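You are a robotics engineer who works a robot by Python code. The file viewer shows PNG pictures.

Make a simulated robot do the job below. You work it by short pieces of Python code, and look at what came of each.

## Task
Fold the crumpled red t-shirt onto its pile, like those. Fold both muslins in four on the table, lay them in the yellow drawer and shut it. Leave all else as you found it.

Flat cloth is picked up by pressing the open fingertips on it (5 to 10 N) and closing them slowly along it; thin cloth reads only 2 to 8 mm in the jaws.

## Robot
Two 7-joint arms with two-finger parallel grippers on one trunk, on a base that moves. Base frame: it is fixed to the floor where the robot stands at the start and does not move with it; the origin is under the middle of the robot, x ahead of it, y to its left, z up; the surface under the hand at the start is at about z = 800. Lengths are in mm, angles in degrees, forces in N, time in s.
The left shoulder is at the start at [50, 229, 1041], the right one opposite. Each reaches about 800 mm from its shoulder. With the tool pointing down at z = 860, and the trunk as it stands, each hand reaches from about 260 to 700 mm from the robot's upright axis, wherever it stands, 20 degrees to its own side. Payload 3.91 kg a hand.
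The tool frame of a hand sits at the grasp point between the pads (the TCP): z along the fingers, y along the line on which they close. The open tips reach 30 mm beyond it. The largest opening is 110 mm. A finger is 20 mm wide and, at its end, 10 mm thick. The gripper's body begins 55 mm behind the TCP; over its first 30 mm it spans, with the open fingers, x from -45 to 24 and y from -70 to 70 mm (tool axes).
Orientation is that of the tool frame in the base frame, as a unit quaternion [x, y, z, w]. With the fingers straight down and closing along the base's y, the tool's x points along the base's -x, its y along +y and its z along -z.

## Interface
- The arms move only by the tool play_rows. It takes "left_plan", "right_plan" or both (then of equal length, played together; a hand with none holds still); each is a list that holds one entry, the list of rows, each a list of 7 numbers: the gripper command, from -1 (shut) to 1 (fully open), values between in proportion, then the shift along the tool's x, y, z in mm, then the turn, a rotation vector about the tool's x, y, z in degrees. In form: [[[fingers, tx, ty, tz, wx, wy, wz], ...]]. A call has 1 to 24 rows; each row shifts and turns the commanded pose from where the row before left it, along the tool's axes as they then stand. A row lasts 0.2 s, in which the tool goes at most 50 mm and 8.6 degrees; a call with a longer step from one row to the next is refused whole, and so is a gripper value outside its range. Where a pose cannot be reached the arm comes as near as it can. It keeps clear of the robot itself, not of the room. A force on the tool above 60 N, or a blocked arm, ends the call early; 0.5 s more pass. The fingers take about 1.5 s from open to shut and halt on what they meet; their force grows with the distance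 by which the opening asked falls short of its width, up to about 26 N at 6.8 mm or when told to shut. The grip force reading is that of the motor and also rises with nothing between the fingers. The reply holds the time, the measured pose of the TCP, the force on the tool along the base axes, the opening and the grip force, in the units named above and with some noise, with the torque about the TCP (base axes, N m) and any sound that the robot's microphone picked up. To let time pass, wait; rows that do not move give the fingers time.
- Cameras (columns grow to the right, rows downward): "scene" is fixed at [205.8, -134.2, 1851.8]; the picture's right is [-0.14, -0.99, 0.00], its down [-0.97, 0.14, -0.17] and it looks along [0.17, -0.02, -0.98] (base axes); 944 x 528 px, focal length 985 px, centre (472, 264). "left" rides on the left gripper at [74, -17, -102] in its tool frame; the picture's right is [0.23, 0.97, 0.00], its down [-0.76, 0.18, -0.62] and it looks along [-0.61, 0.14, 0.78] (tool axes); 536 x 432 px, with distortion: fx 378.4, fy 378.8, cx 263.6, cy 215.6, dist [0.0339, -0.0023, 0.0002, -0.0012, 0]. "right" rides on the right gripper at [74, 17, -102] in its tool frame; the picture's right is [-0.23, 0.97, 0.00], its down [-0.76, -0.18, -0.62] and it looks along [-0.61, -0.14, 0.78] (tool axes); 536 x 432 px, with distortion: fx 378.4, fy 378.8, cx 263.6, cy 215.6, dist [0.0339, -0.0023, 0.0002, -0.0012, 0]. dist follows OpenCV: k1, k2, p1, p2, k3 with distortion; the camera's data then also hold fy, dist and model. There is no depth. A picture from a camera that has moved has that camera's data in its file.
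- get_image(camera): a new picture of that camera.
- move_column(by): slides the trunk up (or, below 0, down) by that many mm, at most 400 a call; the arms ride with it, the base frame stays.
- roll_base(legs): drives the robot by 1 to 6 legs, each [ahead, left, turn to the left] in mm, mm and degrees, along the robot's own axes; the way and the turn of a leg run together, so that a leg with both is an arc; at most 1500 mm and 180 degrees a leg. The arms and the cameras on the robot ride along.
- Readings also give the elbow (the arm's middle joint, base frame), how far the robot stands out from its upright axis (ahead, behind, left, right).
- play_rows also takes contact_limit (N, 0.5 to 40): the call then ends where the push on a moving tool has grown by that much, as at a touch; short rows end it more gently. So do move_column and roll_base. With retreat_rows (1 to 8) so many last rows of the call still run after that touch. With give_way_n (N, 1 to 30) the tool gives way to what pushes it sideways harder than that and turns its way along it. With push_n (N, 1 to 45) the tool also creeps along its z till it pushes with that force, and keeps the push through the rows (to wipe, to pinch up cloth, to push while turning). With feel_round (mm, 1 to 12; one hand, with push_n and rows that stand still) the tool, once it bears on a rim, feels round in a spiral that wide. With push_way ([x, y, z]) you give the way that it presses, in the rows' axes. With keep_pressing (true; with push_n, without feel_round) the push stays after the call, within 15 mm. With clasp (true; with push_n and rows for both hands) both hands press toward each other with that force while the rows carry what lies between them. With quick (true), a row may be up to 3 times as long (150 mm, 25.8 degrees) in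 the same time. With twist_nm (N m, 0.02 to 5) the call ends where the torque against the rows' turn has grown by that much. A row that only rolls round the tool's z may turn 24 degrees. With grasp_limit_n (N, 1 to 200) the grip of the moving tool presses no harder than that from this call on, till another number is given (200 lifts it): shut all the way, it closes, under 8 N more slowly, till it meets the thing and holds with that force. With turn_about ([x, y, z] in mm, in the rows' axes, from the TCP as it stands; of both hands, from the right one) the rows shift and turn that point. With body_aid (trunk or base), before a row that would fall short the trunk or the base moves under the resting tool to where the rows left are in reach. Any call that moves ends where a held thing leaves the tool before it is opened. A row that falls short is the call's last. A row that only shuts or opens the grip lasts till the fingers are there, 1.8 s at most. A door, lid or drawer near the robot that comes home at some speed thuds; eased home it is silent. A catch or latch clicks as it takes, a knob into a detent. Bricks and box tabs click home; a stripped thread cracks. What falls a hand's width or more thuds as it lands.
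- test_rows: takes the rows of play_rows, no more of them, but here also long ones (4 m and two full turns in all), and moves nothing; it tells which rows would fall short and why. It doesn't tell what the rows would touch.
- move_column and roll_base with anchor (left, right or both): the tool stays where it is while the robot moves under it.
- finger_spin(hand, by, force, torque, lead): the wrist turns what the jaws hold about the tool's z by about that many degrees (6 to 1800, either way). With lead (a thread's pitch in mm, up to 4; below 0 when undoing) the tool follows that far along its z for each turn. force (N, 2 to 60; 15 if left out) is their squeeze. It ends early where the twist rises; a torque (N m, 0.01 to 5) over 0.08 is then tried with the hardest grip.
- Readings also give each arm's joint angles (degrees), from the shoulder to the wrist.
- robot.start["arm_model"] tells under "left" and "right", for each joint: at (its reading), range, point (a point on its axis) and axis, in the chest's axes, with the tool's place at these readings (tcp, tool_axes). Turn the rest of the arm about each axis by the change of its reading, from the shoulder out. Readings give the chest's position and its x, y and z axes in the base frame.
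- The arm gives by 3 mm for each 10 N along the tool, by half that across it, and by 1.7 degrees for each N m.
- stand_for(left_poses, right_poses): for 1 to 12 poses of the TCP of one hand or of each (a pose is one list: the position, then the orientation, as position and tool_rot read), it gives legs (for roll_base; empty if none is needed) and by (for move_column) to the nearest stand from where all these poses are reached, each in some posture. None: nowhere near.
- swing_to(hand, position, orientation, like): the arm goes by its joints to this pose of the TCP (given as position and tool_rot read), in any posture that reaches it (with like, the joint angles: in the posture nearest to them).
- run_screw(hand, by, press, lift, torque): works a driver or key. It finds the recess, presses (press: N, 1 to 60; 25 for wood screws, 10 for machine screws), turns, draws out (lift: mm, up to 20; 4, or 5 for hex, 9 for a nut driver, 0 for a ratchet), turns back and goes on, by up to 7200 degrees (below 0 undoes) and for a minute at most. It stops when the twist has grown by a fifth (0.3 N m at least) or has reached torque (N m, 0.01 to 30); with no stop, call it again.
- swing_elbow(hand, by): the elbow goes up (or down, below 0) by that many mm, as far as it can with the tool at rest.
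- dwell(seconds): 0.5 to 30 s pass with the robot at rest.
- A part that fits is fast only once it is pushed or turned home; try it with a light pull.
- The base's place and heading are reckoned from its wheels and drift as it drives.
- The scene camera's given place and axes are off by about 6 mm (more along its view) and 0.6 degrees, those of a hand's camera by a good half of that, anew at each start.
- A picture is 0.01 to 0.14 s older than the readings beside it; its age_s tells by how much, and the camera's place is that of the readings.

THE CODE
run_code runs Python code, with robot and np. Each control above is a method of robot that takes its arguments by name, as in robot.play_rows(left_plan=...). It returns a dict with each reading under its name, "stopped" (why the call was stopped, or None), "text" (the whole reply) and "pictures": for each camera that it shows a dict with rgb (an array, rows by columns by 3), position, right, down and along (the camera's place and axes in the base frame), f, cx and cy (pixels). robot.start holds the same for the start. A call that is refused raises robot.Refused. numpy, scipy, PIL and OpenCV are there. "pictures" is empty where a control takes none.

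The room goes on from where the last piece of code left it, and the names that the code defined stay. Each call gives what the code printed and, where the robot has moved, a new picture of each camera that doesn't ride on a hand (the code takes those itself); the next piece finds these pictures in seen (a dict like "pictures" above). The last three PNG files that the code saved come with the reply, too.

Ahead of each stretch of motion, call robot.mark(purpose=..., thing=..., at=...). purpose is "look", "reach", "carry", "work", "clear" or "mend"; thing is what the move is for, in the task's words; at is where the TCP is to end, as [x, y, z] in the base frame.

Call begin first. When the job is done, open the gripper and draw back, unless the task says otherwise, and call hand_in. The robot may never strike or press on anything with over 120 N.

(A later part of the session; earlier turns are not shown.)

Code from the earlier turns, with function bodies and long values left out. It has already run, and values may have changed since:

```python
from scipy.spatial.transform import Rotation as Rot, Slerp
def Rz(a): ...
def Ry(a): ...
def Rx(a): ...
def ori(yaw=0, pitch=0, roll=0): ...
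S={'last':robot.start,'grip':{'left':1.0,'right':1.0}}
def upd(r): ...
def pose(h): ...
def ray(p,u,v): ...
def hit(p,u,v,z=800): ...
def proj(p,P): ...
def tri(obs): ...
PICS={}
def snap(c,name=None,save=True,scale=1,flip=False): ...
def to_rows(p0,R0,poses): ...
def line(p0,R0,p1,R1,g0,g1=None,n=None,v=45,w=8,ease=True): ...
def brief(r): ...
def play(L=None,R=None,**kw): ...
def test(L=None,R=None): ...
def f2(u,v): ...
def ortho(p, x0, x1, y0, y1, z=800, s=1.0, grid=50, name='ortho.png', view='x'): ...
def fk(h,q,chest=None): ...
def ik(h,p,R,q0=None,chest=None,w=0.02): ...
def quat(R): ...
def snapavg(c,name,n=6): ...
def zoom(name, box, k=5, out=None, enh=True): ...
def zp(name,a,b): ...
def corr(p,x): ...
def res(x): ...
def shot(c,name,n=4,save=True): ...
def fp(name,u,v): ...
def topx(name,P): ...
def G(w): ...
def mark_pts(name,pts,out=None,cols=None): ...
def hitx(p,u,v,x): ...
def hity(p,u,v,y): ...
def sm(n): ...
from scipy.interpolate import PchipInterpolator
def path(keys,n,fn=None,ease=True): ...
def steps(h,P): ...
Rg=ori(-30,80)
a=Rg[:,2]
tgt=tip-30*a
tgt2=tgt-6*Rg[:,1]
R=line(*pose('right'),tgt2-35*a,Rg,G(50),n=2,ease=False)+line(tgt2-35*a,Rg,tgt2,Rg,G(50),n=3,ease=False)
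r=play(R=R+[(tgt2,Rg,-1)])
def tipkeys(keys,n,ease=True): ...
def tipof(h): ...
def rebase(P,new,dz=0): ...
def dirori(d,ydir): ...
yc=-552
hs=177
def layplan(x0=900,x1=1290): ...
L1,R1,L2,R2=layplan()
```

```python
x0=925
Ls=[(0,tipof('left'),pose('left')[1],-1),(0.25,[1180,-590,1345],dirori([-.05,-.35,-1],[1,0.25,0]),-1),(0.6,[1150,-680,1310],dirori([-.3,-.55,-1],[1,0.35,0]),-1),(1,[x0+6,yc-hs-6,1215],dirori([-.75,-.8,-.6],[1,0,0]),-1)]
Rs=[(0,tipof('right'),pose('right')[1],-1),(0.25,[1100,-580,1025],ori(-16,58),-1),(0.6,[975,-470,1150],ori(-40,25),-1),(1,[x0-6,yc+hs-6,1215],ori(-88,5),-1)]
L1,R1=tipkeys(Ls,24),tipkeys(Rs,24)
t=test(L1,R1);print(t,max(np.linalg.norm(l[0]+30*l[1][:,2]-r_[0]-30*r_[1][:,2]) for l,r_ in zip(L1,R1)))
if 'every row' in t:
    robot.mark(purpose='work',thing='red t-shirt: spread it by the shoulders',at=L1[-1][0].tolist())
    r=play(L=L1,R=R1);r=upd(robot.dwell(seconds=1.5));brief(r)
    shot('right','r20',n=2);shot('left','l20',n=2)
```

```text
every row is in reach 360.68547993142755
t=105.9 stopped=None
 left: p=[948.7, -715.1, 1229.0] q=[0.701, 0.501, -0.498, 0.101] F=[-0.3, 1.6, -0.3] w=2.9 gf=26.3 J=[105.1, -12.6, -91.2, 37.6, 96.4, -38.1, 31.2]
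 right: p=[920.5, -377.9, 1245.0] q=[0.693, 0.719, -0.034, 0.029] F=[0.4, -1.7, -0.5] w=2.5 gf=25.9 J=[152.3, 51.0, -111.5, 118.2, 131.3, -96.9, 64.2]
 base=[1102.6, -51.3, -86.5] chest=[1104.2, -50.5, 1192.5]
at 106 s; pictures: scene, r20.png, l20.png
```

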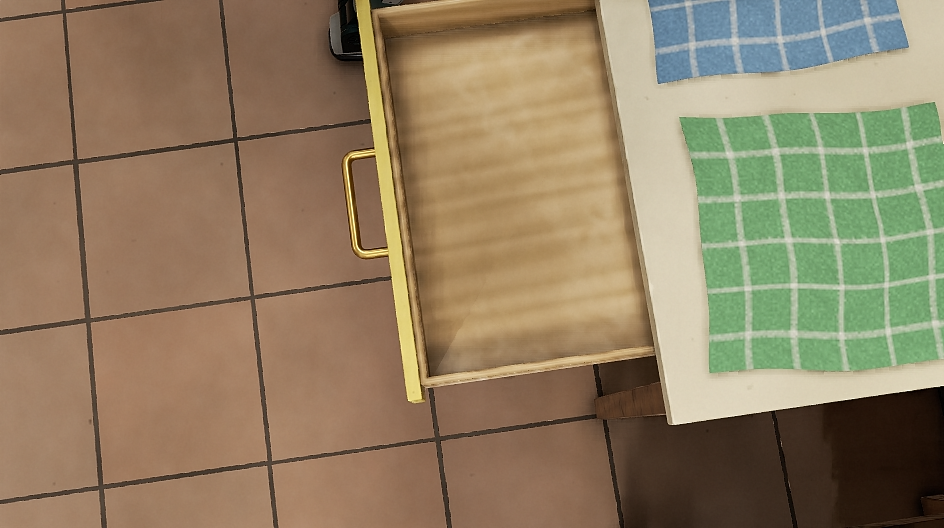

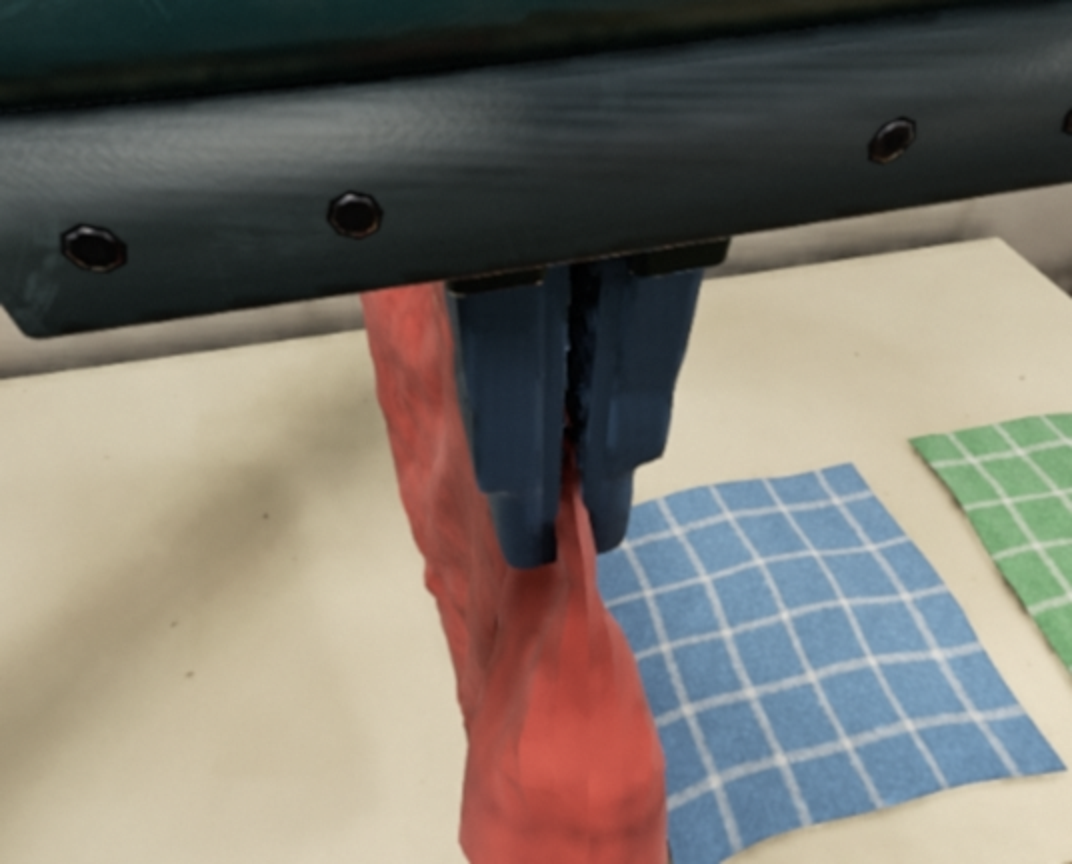

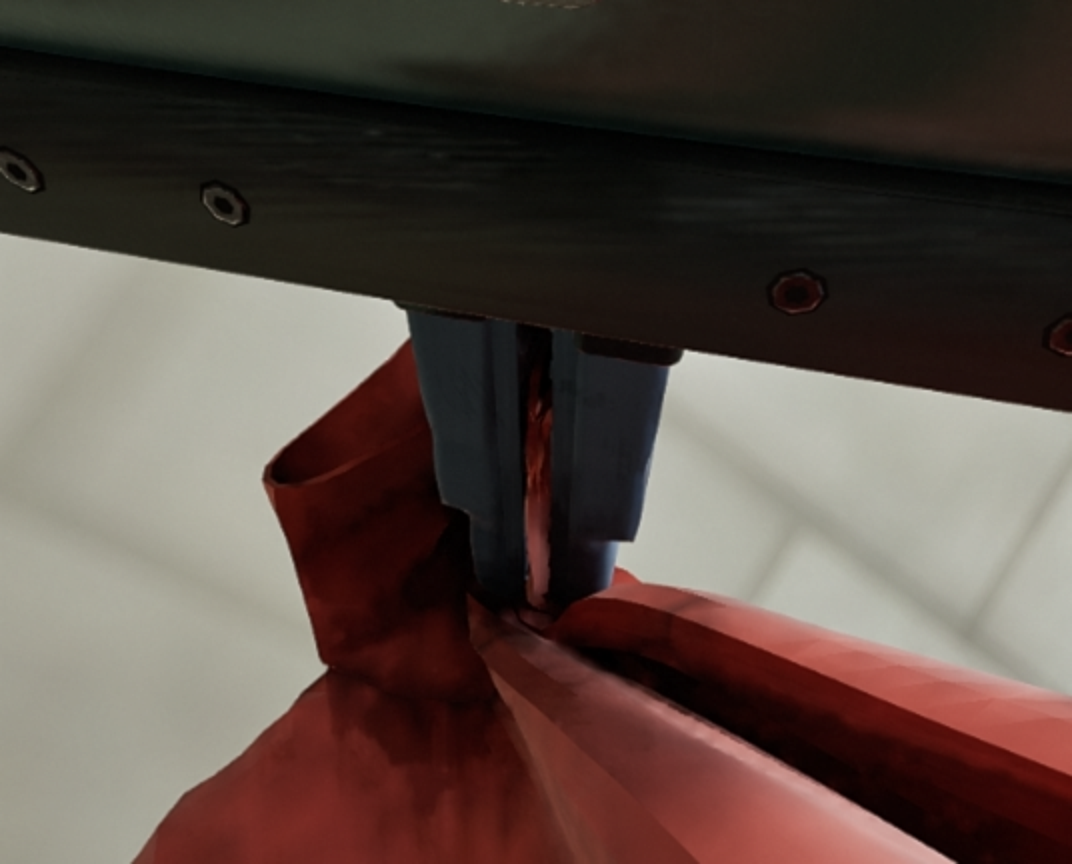

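```python
hs=175
prof=[(0.12,935,1170),(0.24,975,1120),(0.48,1085,1020),(0.72,1200,920),(0.92,1278,840),(1,1295,816)]
def yo(x): return (x-1100)*0.033
dl=Slerp([0,0.3,0.65,1],Rot.from_matrix([pose('left')[1],dirori([-.65,-.7,-.75],[1,0,0]),dirori([-.45,-.55,-1],[1,0,0]),dirori([-.3,-.45,-1],[1,0,0])]))
dr=Slerp([0,0.3,0.65,1],Rot.from_matrix([pose('right')[1],ori(-88,5,3),ori(-88,0,18),ori(-88,0,38)]))
Ll=[(0,tipof('left'),pose('left')[1],-1)]+[(t,[x+6,yc-hs+yo(x),z],dl(t).as_matrix(),-1) for t,x,z in prof]
Rl=[(0,tipof('right'),pose('right')[1],-1)]+[(t,[x-6,yc+hs+yo(x),z],dr(t).as_matrix(),-1) for t,x,z in prof]
L2,R2=tipkeys(Ll,24),tipkeys(Rl,24)
t=test(L2,R2);print(t,steps('left',L2),steps('right',R2))
if 'every row' in t:
    robot.mark(purpose='work',thing='red t-shirt: lay it flat, print down',at=L2[-1][0].tolist())
    r=play(L=L2,R=R2);brief(r)
    shot('right','r21',n=2);shot('left','l21',n=2)
```

```text
every row is in reach (np.float64(28.2), np.float64(2.1)) (np.float64(28.4), np.float64(2.6))
t=111.9 stopped=None
 left: p=[1307.0, -710.8, 840.9] q=[0.705, 0.664, -0.243, 0.054] F=[-0.6, 0.5, 1.0] w=2.9 gf=26.0 J=[75.7, 20.4, -101.7, 44.6, 101.5, -40.9, 12.7]
 right: p=[1272.4, -372.4, 841.1] q=[0.658, 0.679, 0.233, 0.227] F=[0.2, -0.7, 0.3] w=2.5 gf=25.7 J=[85.3, 1.1, -123.8, 98.0, 56.6, -21.7, 121.5]
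 base=[1102.6, -51.3, -86.5] chest=[1104.1, -50.4, 1192.3]
at 112 s; pictures: scene, r21.png, l21.png
```

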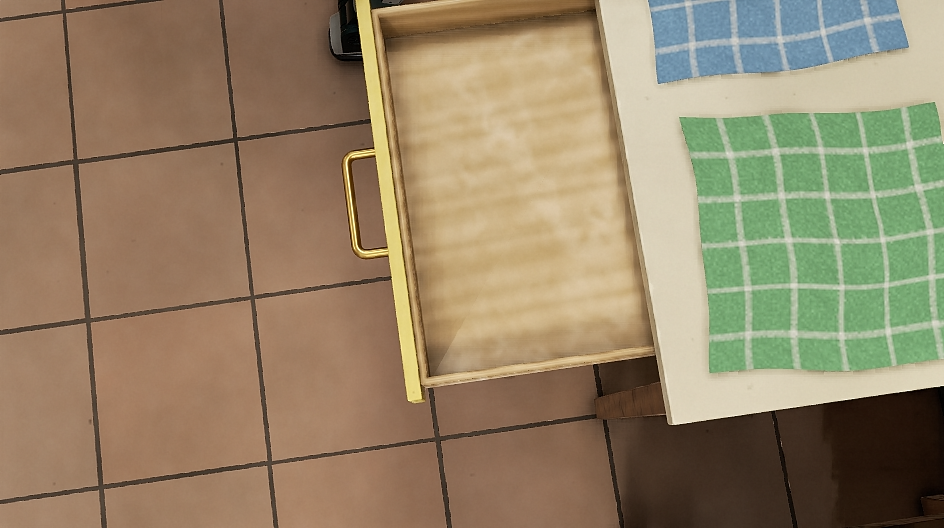

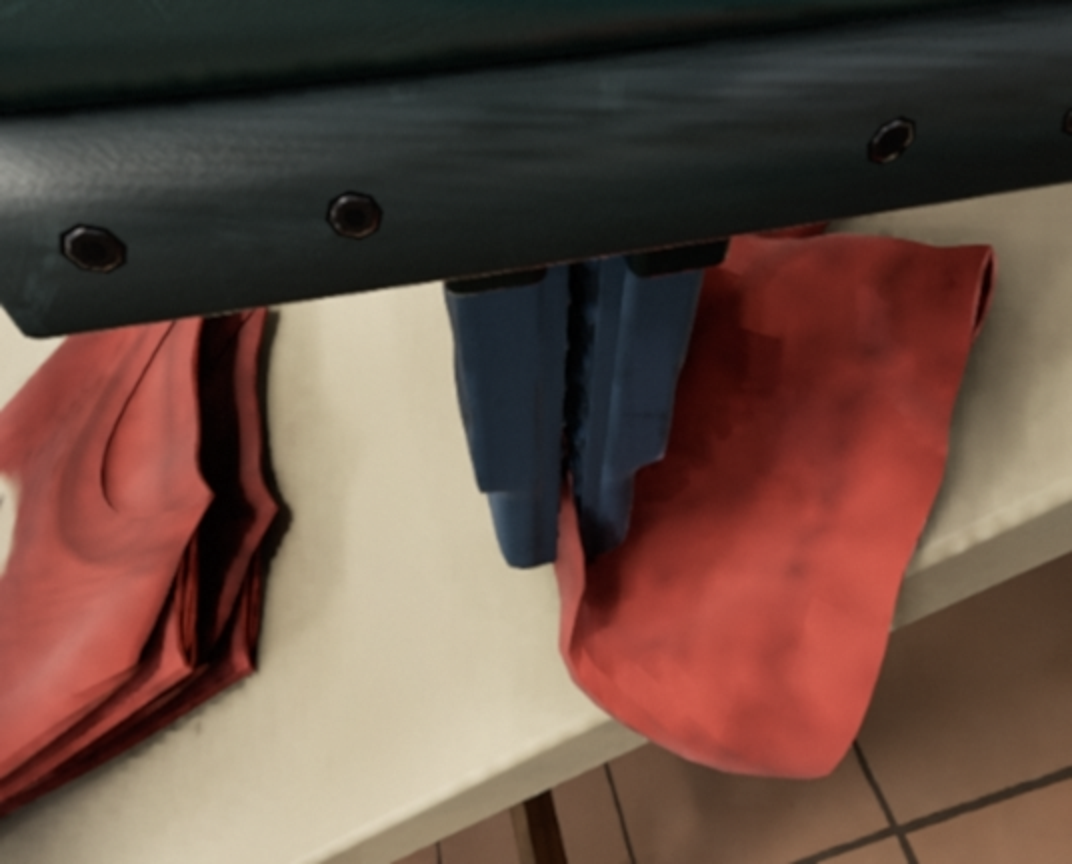

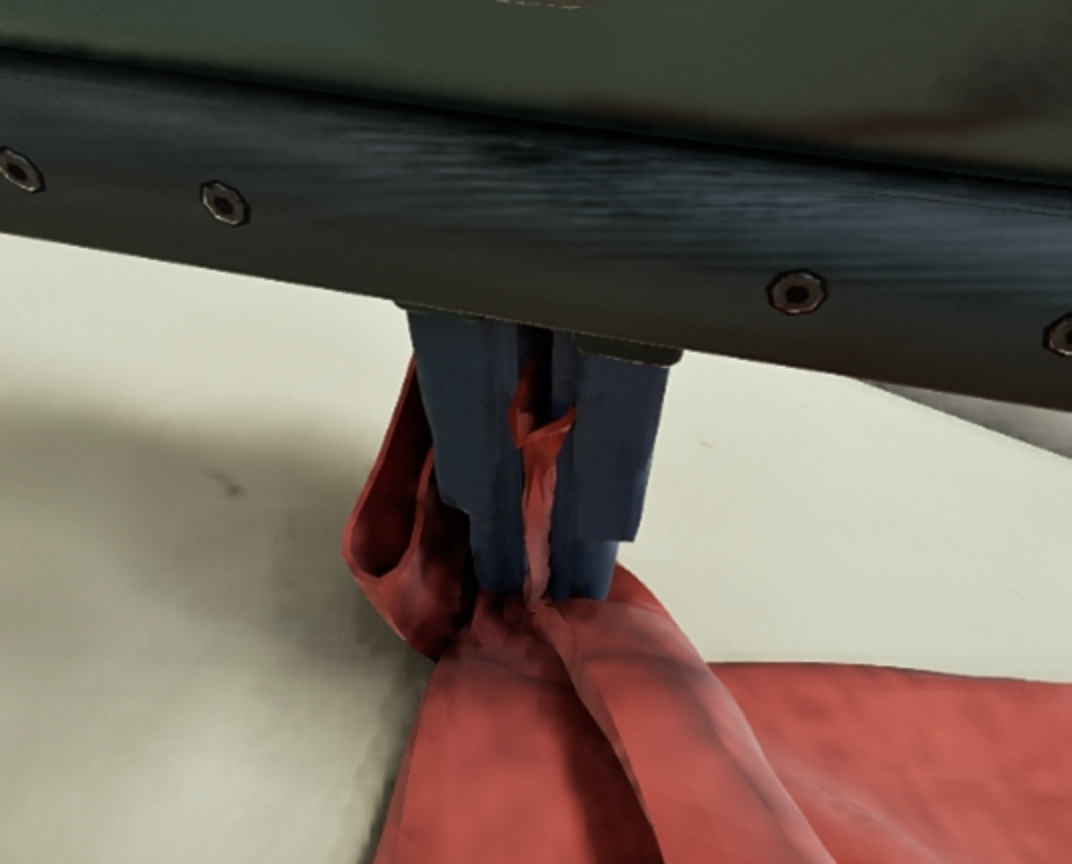

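```python
print(tipof('left'),tipof('right'))
for n,uv,z in [('pit',(440,660),805),('fold',(375,860),805),('ridge',(620,660),822),('ridge',(735,860),822),('side',(710,662),803),('side',(1070,682),803),('cuff under',(360,570),830)]:
    print(n,hit(*fp('l21',*uv),z))
for n,uv,z in [('cuff under',(990,250),810),('pit',(830,235),808),('cuff top',(828,775),795),('edge',(300,860),798),('edge',(1070,490),798),('pile neck0',(288,518),802),('pile c',(255,672),802)]:
    print(n,hit(*fp('r21',*uv),z))
ortho(PICS['l21'],1150,1400,-800,-600,z=806,s=4,view='-y',grid=25);
```

```text
[1298.9 -722.8  814.6] [1290.9 -371.9  817.5]
pit [1312.7 -698.2  805. ]
fold [1313.2 -662.5  805. ]
ridge [1286.4 -694.1  822. ]
ridge [1270.3 -666.4  822. ]
side [1258.7 -723.7  803. ]
side [1152.9 -764.7  803. ]
cuff under [1328.8 -685.   830. ]
cuff under [1201.3 -379.4  810. ]
pit [1219.8 -403.   808. ]
cuff top [1265.  -316.1  795. ]
edge [1394.8 -336.   798. ]
edge [1212.  -341.8  798. ]
pile neck0 [1394.6 -432.5  802. ]
pile c [1409.3 -387.9  802. ]
at 112 s; pictures: ortho.png
```

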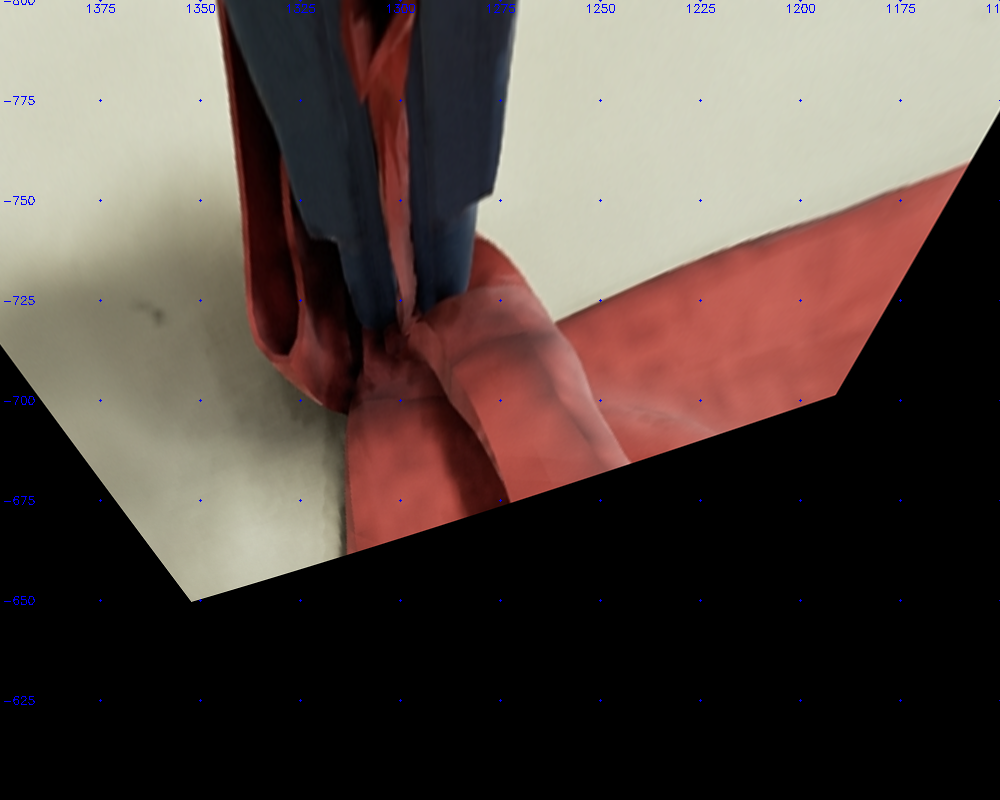

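```python
hs=173;yc=-552
def mk(prof,Lor,Ror,first=True,dx=0,dy=0):
    Lk=[(t,[x+6+dx,yc-hs+yo(x)+dy,z],Lor[i],-1) for i,(t,x,z) in enumerate(prof)]
    Rk=[(t,[x-6+dx,yc+hs+yo(x)+dy,z],Ror[i],-1) for i,(t,x,z) in enumerate(prof)]
    return Lk,Rk
YL=[0,-1,0]
def plan2(new,x0=945):
    x,y,hd=S['last']['robot x, y, heading']
    top=[(0,x0,1215),(0.12,x0+10,1170),(0.24,x0+50,1120),(0.48,x0+150,1020),(0.72,x0+255,920),(0.92,1283,840),(1,1298,818)]
    Lor=[dirori(d,YL) for d in ([-.5,-.65,-1],[-.48,-.62,-1],[-.42,-.6,-1],[-.3,-.5,-1],[-.2,-.4,-1],[-.1,-.35,-1],[-.1,-.35,-1])]
    Ror=[ori(-88,0,r_) for r_ in(0,0,3,10,22,34,38)]
    Lk,Rk=mk(top,Lor,Ror)
    Ld,Rd=tipkeys(Lk,24),tipkeys(Rk,24)
    (l0,),(r0,)=rebase([(np.array(Lk[0][1]),Lk[0][2],-1)],new),rebase([(np.array(Rk[0][1]),Rk[0][2],-1)],new)
    tl,tr=tipof('left'),tipof('right')
    Lu=tipkeys([(0,tl,pose('left')[1],-1),(0.4,tl*.62+l0[0]*.38+[-10,0,5],dirori([-.3,-.5,-1],[.5,-1,0]),-1),(1,l0[0],l0[1],-1)],20)
    Ru=tipkeys([(0,tr,pose('right')[1],-1),(0.4,tr*.62+r0[0]*.38+[-10,0,5],ori(-88,0,20),-1),(1,r0[0],r0[1],-1)],20)
    return Lu,Ru,Ld,Rd
for new in [(1070,-110,-88),(1090,-110,-88),(1050,-105,-88)]:
    Lu,Ru,Ld,Rd=plan2(new)
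    print(new,steps('left',Lu),test(Lu+rebase(Ld,new),Ru+rebase(Rd,new)))
```

```text
(1070, -110, -88) (np.float64(27.3), np.float64(7.7)) every row is in reach
(1090, -110, -88) (np.float64(28.0), np.float64(7.7)) every row is in reach
(1050, -105, -88) (np.float64(26.7), np.float64(7.7)) every row is in reach
at 112 s; pictures: scene
```

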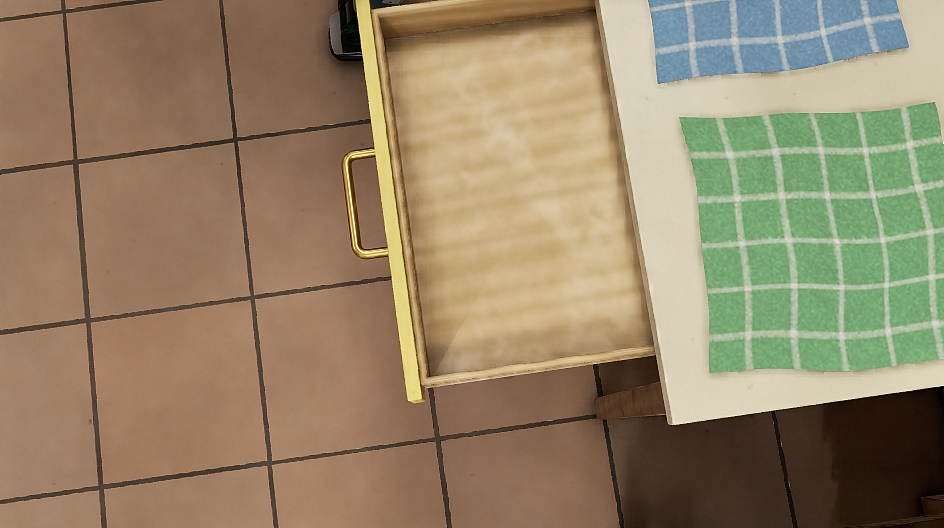

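```python
new=(1090,-110,-88)
Lu,Ru,Ld,Rd=plan2(new)
robot.mark(purpose='mend',thing='red t-shirt: lift it again to undo the skew',at=Ld[0][0].tolist())
r=play(L=Lu,R=Ru);brief(r)
r=upd(robot.roll_base(legs=[[58,-16,-1.5]]));brief(r);print(r.get('cut short'))
shot('right','r22',n=2);shot('left','l22',n=2)
```

```text
t=116.7 stopped=None
 left: p=[989.7, -659.7, 1238.3] q=[0.94, 0.072, -0.216, 0.254] F=[-0.6, 1.3, -0.1] w=2.9 gf=25.7 J=[113.7, -10.7, -91.9, 42.2, 100.0, -65.2, -28.8]
 right: p=[956.9, -329.5, 1244.1] q=[0.686, 0.728, 0.004, 0.003] F=[0.4, -1.3, -0.2] w=2.5 gf=26.2 J=[149.8, 47.4, -103.8, 121.7, 140.1, -96.2, 72.5]
 base=[1102.6, -51.3, -86.5] chest=[1104.2, -50.5, 1192.5]
t=118.2 stopped=None
 left: p=[963.0, -713.7, 1238.2] q=[0.94, 0.061, -0.22, 0.252] F=[-0.5, 1.2, -0.1] w=2.9 gf=25.7 J=[113.6, -10.6, -91.9, 42.3, 100.0, -65.1, -28.7]
 right: p=[937.9, -382.8, 1244.4] q=[0.695, 0.719, 0.001, 0.001] F=[0.4, -1.5, -0.2] w=2.5 gf=25.5 J=[149.8, 47.1, -103.8, 121.6, 140.0, -96.4, 72.6]
 base=[1087.8, -106.7, -87.7] chest=[1091.3, -107.3, 1192.5]
None
at 118 s; pictures: scene, r22.png, l22.png
```

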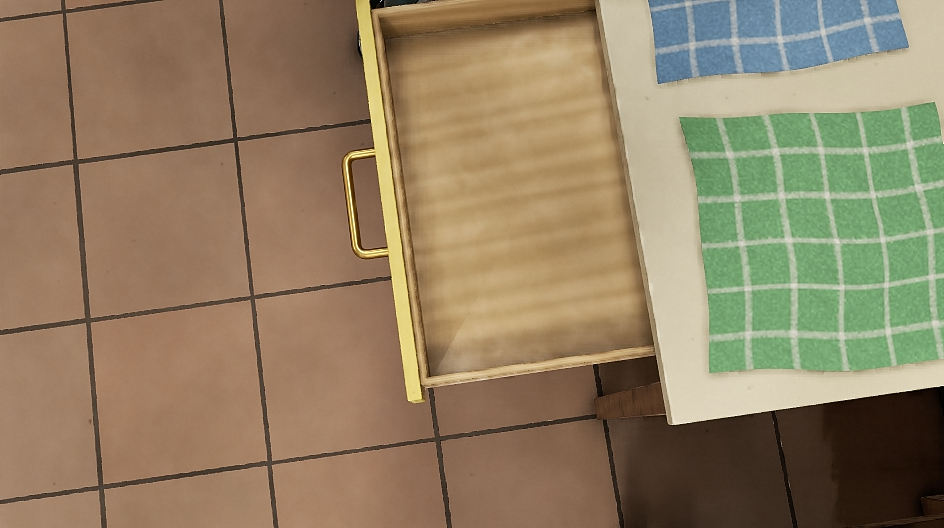

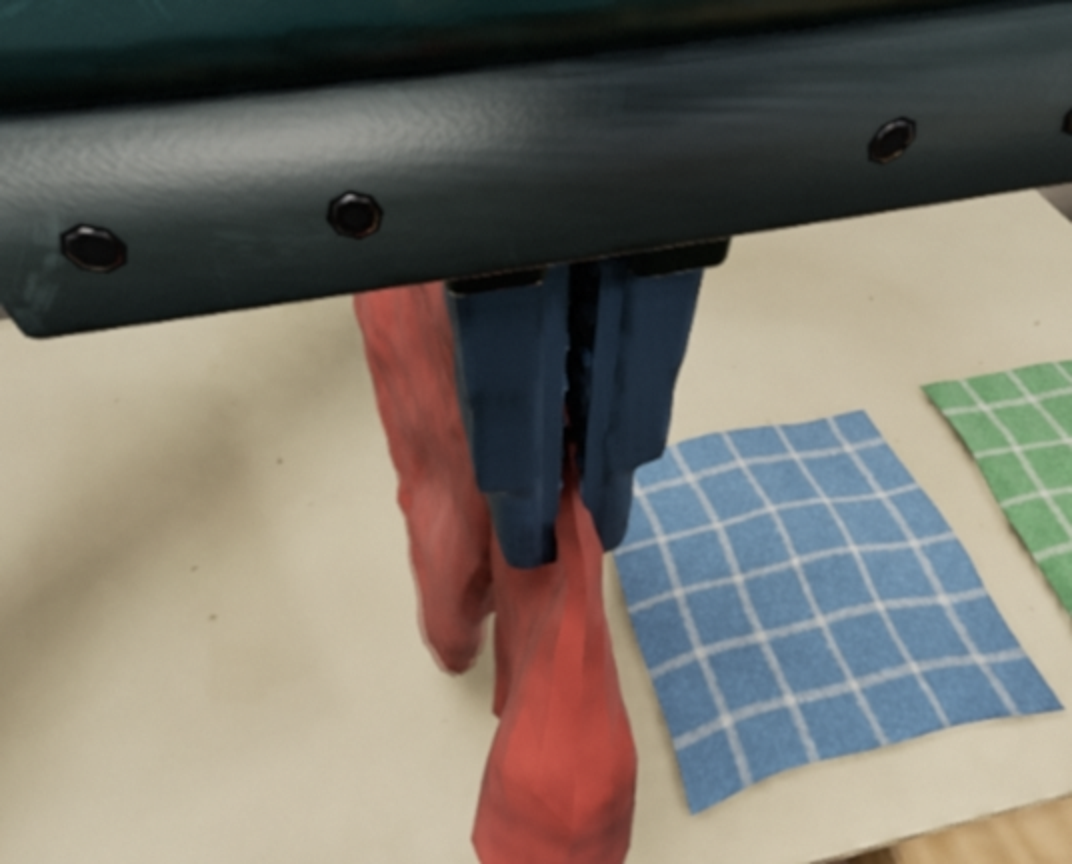

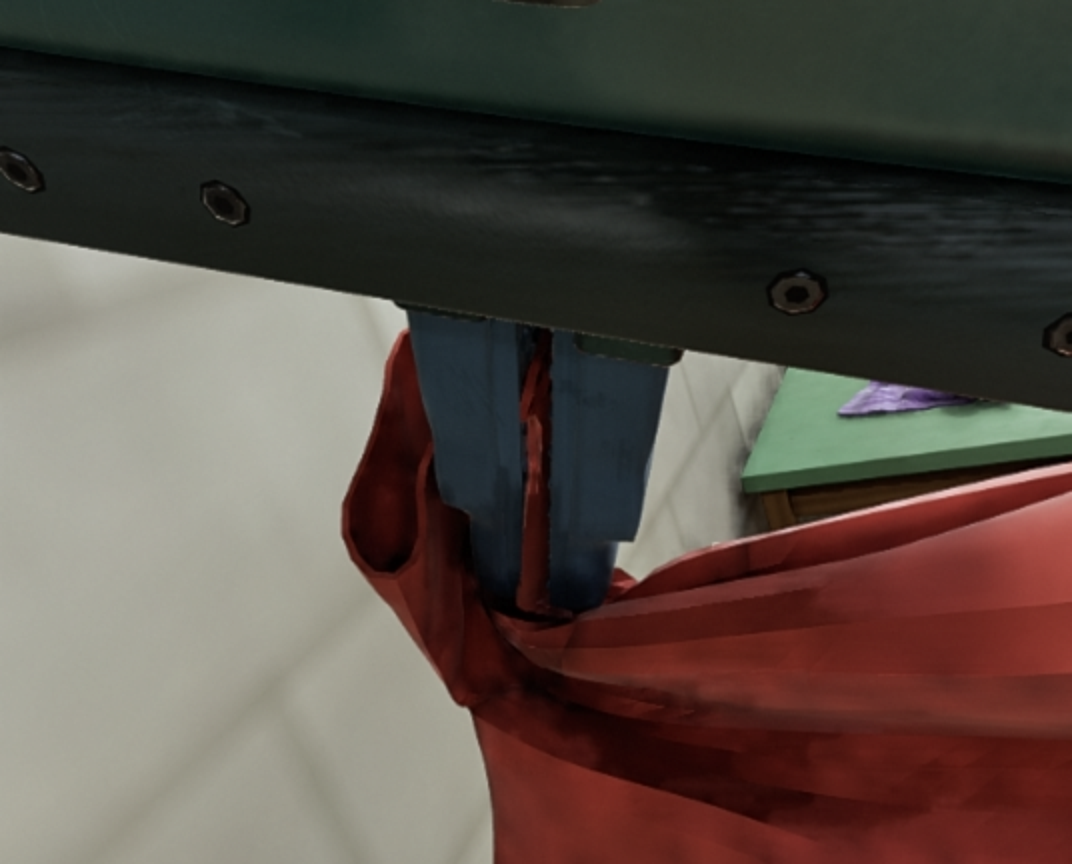

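```python
r=upd(robot.dwell(seconds=2))
shot('right','r22',n=2);shot('left','l22',n=2)
print(tipof('left'),tipof('right'))
for x in (935,950,965):
    print(x,[hitx(*fp('l22',*uv),x) for uv in [(468,705),(493,800),(495,860),(1070,465),(1070,735)]])
for z in (820,860,900):
    print(z,[hit(*fp('r22',*uv),z) for uv in [(455,672),(497,715),(402,495)]])
```

```text
[ 951.4 -729.3 1214.5] [ 938.  -383.5 1214.3]
935 [array([ 935. , -784.4, 1162.2]), array([ 935. , -790.3, 1128.7]), array([ 935. , -799.8, 1104.7]), array([ 935. , -643.9, 1214.6]), array([ 935. , -650.4, 1162.5])]
950 [array([ 950. , -768.8, 1175.7]), array([ 950. , -774. , 1146.1]), array([ 950. , -782.4, 1124.9]), array([ 950. , -644.7, 1222. ]), array([ 950. , -650.4, 1175.9])]
965 [array([ 965. , -753.2, 1189.2]), array([ 965. , -757.7, 1163.5]), array([ 965. , -765. , 1145.1]), array([ 965. , -645.5, 1229.4]), array([ 965. , -650.4, 1189.4])]
820 [array([ 981.1, -509.7,  820. ]), array([ 956.6, -474.7,  820. ]), array([1006.3, -666. ,  820. ])]
860 [array([ 979.1, -494. ,  860. ]), array([ 956.5, -461.7,  860. ]), array([1002.4, -638.5,  860. ])]
900 [array([ 977.1, -478.4,  900. ]), array([ 956.4, -448.7,  900. ]), array([ 998.5, -611. ,  900. ])]
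at 123 s; pictures: scene, r22.png, l22.png
```

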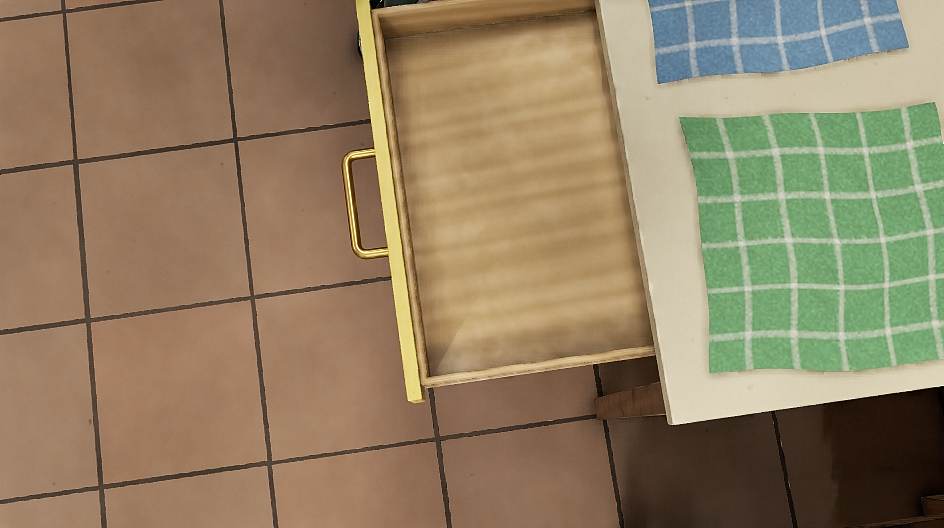

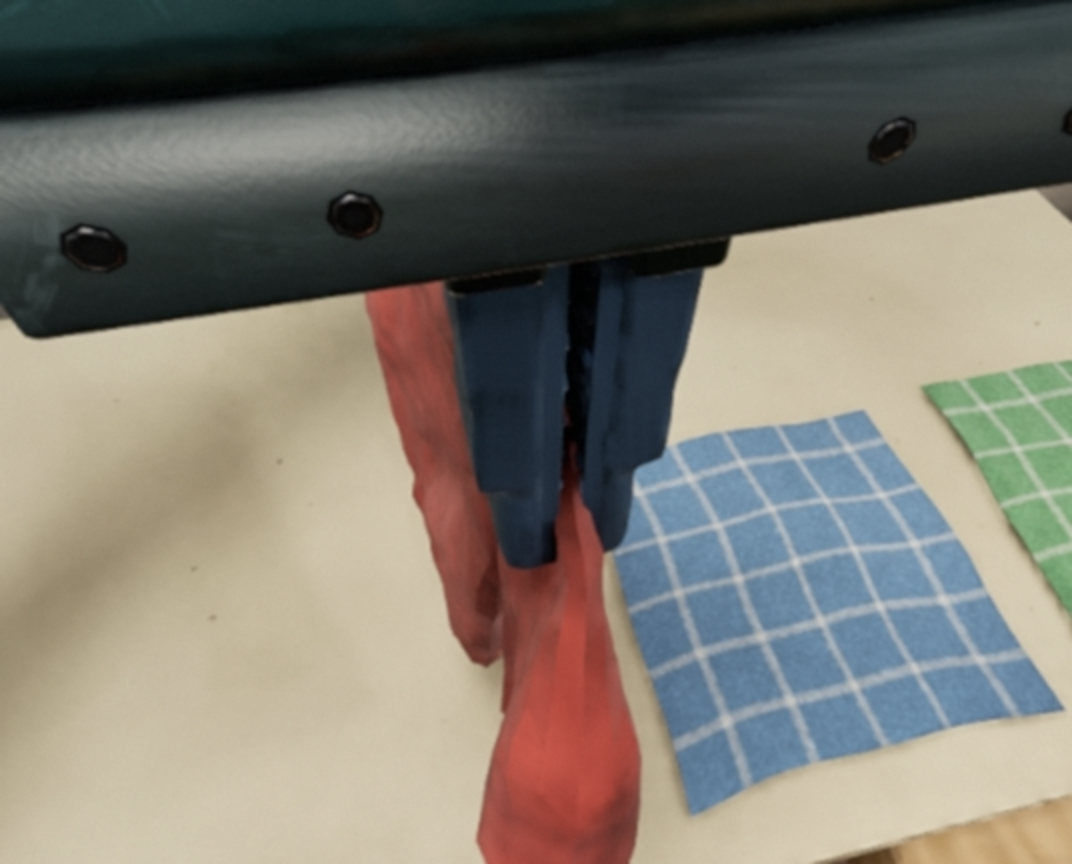

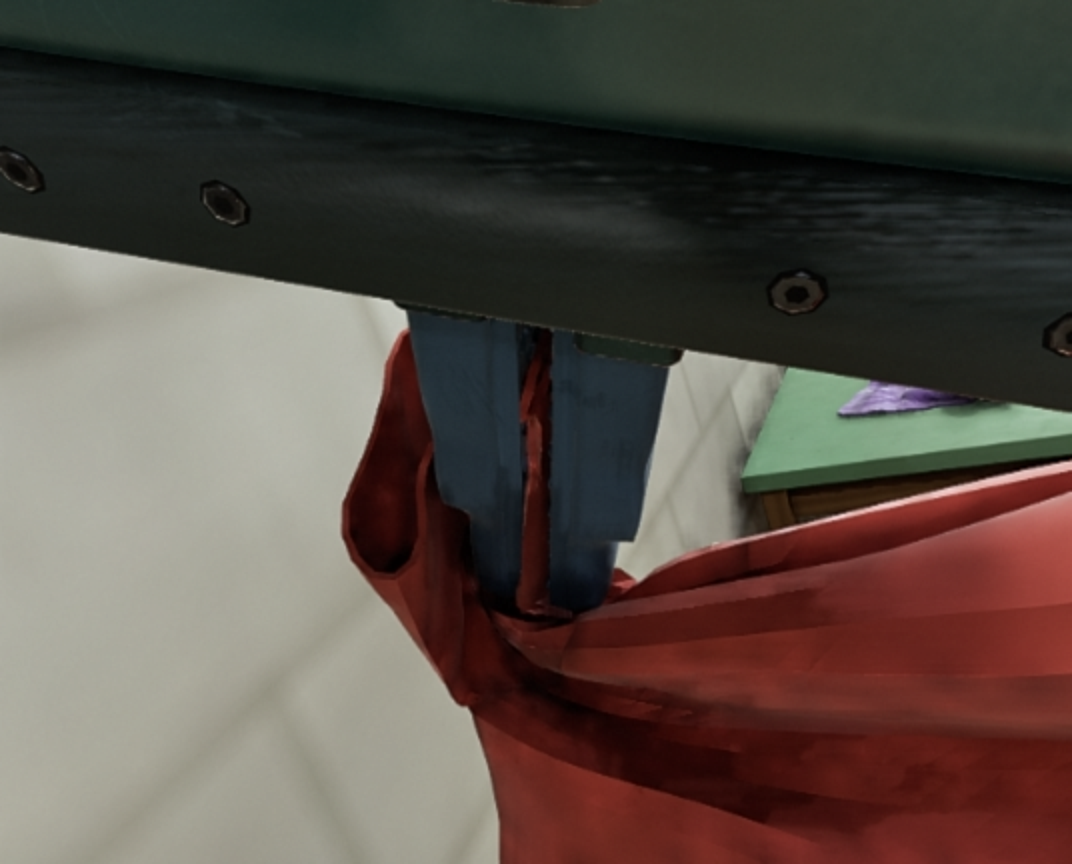

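```python
hs=171
top=[(0.14,950,1180,0,-42),(0.26,985,1125,-3,-45),(0.48,1090,1020,-25,-32),(0.70,1200,920,-38,-18),(0.88,1280,842,-40,-3),(1,1298,818,-2,0)]
Lor=[dirori(d,YL) for d in ([-.45,-.62,-1],[-.36,-.58,-1],[-.2,-.45,-1],[-.05,-.35,-1],[0.03,-.28,-1],[0.05,-.25,-1])]
Ror=[ori(-88,0,r_) for r_ in(0,3,10,22,34,38)]
Lk=[(0,tipof('left'),pose('left')[1],-1)]+[(t,[x+6+dx,yc-hs+yo(x)+(3 if dz<-10 or dx<-10 else 0),z+dz],Lor[i],-1) for i,(t,x,z,dx,dz) in enumerate(top)]
Rk=[(0,tipof('right'),pose('right')[1],-1)]+[(t,[x-6,yc+hs+yo(x)-3,z],Ror[i],-1) for i,(t,x,z,dx,dz) in enumerate(top)]
L2,R2=tipkeys(Lk,24),tipkeys(Rk,24)
t=test(L2,R2);print(t,steps('left',L2),steps('right',R2))
if 'every row' in t:
    robot.mark(purpose='work',thing='red t-shirt: lay it flat, print down',at=L2[-1][0].tolist())
    r=play(L=L2,R=R2);brief(r)
    shot('right','r23',n=2);shot('left','l23',n=2)
```

```text
every row is in reach (np.float64(25.8), np.float64(2.0)) (np.float64(31.1), np.float64(3.0))
t=127.9 stopped=None
 left: p=[1300.4, -709.7, 846.7] q=[0.992, -0.002, 0.025, 0.124] F=[-1.0, 0.7, 0.8] w=2.9 gf=26.6 J=[87.0, 22.2, -119.2, 63.3, 88.5, -52.8, -46.3]
 right: p=[1274.5, -377.1, 841.6] q=[0.656, 0.68, 0.236, 0.226] F=[-0.1, -1.0, 0.0] w=2.5 gf=25.7 J=[83.7, -4.5, -123.8, 101.7, 44.3, -26.5, 136.3]
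 base=[1087.8, -107.0, -87.7] chest=[1091.2, -108.0, 1193.5]
at 128 s; pictures: scene, r23.png, l23.png
```

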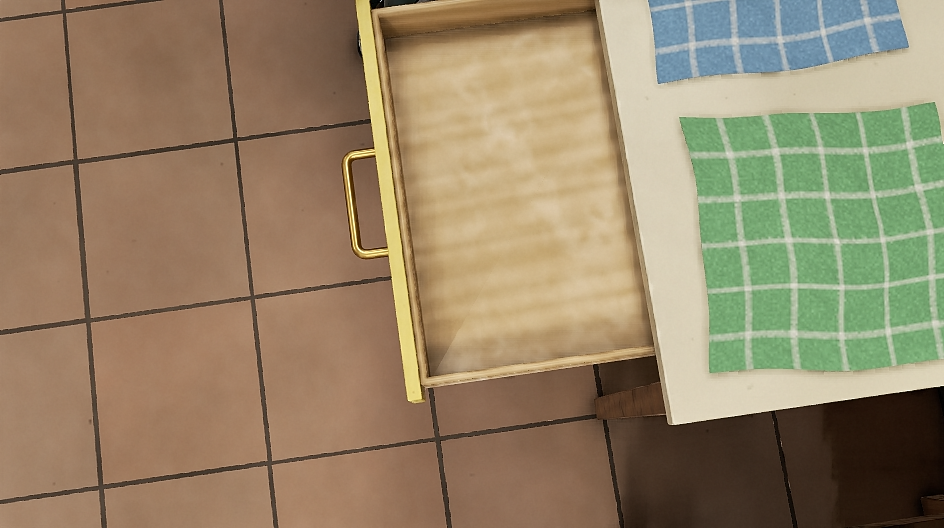

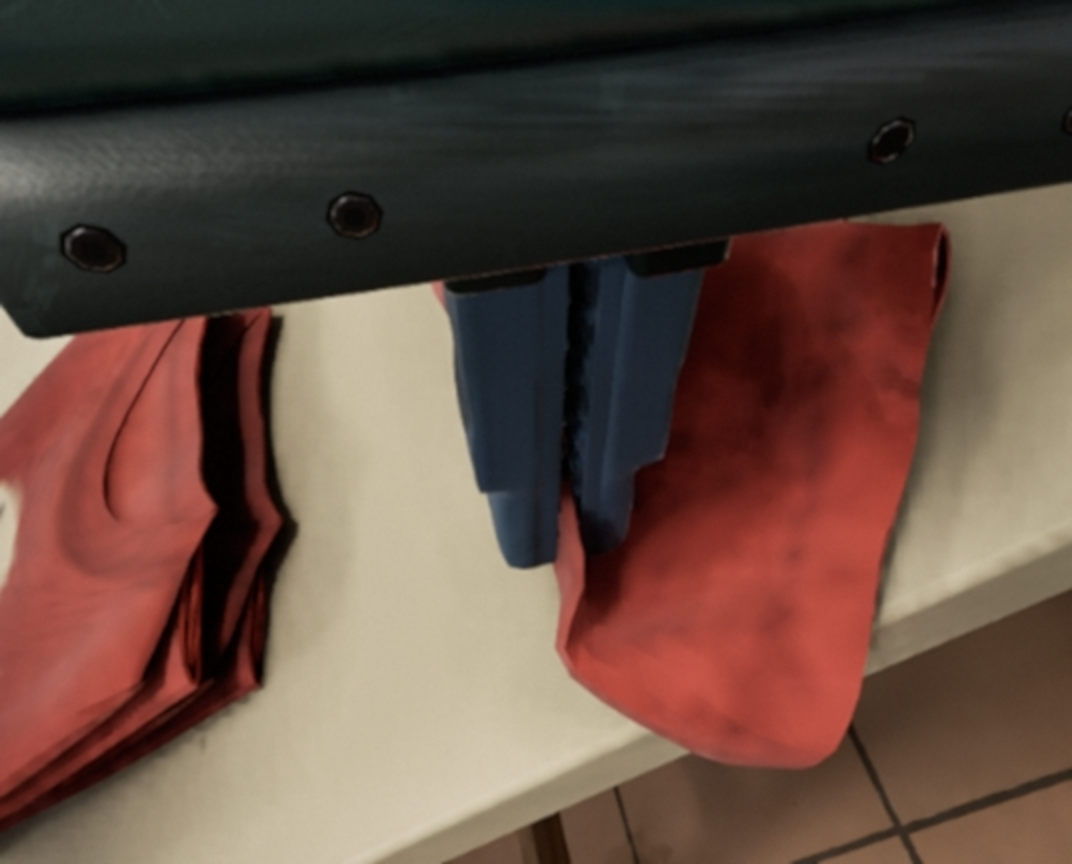

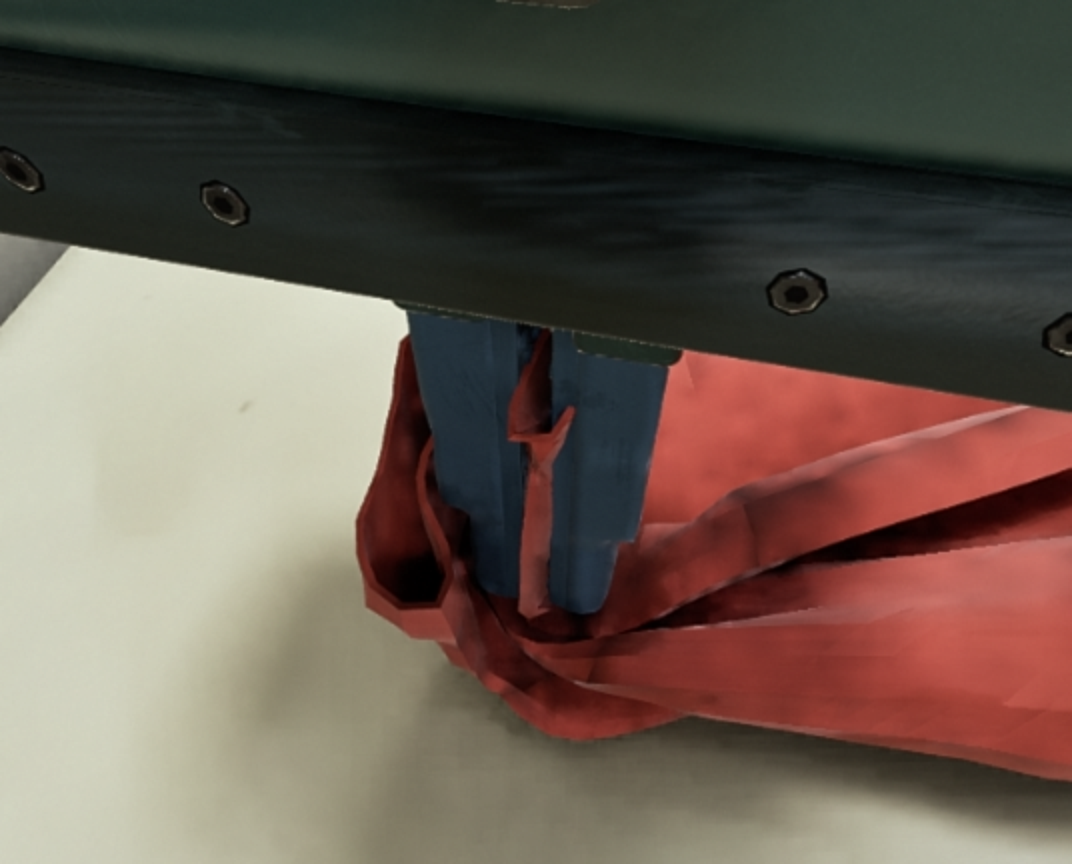

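```python
pl,Rl=pose('left')
def look_path(end,Rend,n=16):
    return [(pl,Rl,G(36))]+tipkeys([(0,tipof('left'),Rl,G(36)),(0.3,tipof('left')+[0,-5,95],Rl,G(60)),(1,np.array(end)+30*Rend[:,2],Rend,1)],n)
for end,o in [([1120,-560,1190],(-95,-12)),([1120,-550,1170],(-95,-15)),([1130,-540,1200],(-100,-8))]:
    L=look_path(end,ori(*o),19);t=test(L);print(end,o,t,steps('left',L))
    if 'every row' in t: break
if 'every row' in t:
    robot.mark(purpose='clear',thing='far sleeve of the red t-shirt',at=end)
    r=play(L=L);brief(r)
    shot('left','l24');ortho(PICS['l24'],850,1420,-850,-320,z=805,s=1.8,view='-y')
```

```text
[1120, -560, 1190] (-95, -12) every row is in reach (np.float64(37.5), np.float64(7.2))
t=132.8 stopped=None
 left: p=[1120.3, -560.4, 1191.3] q=[0.734, 0.671, 0.077, -0.072] F=[-0.1, -0.1, -0.1] w=107.9 gf=0.0 J=[121.9, 7.2, -105.6, 67.8, 132.7, -100.4, 50.7]
 right: p=[1274.4, -377.1, 841.9] q=[0.656, 0.68, 0.236, 0.226] F=[0.2, -0.2, 0.0] w=2.5 gf=26.6 J=[84.0, -4.5, -123.7, 101.9, 44.5, -26.6, 136.3]
 base=[1087.8, -107.0, -87.7] chest=[1091.2, -107.8, 1192.5]
at 133 s; pictures: scene, l24.png, ortho.png
```

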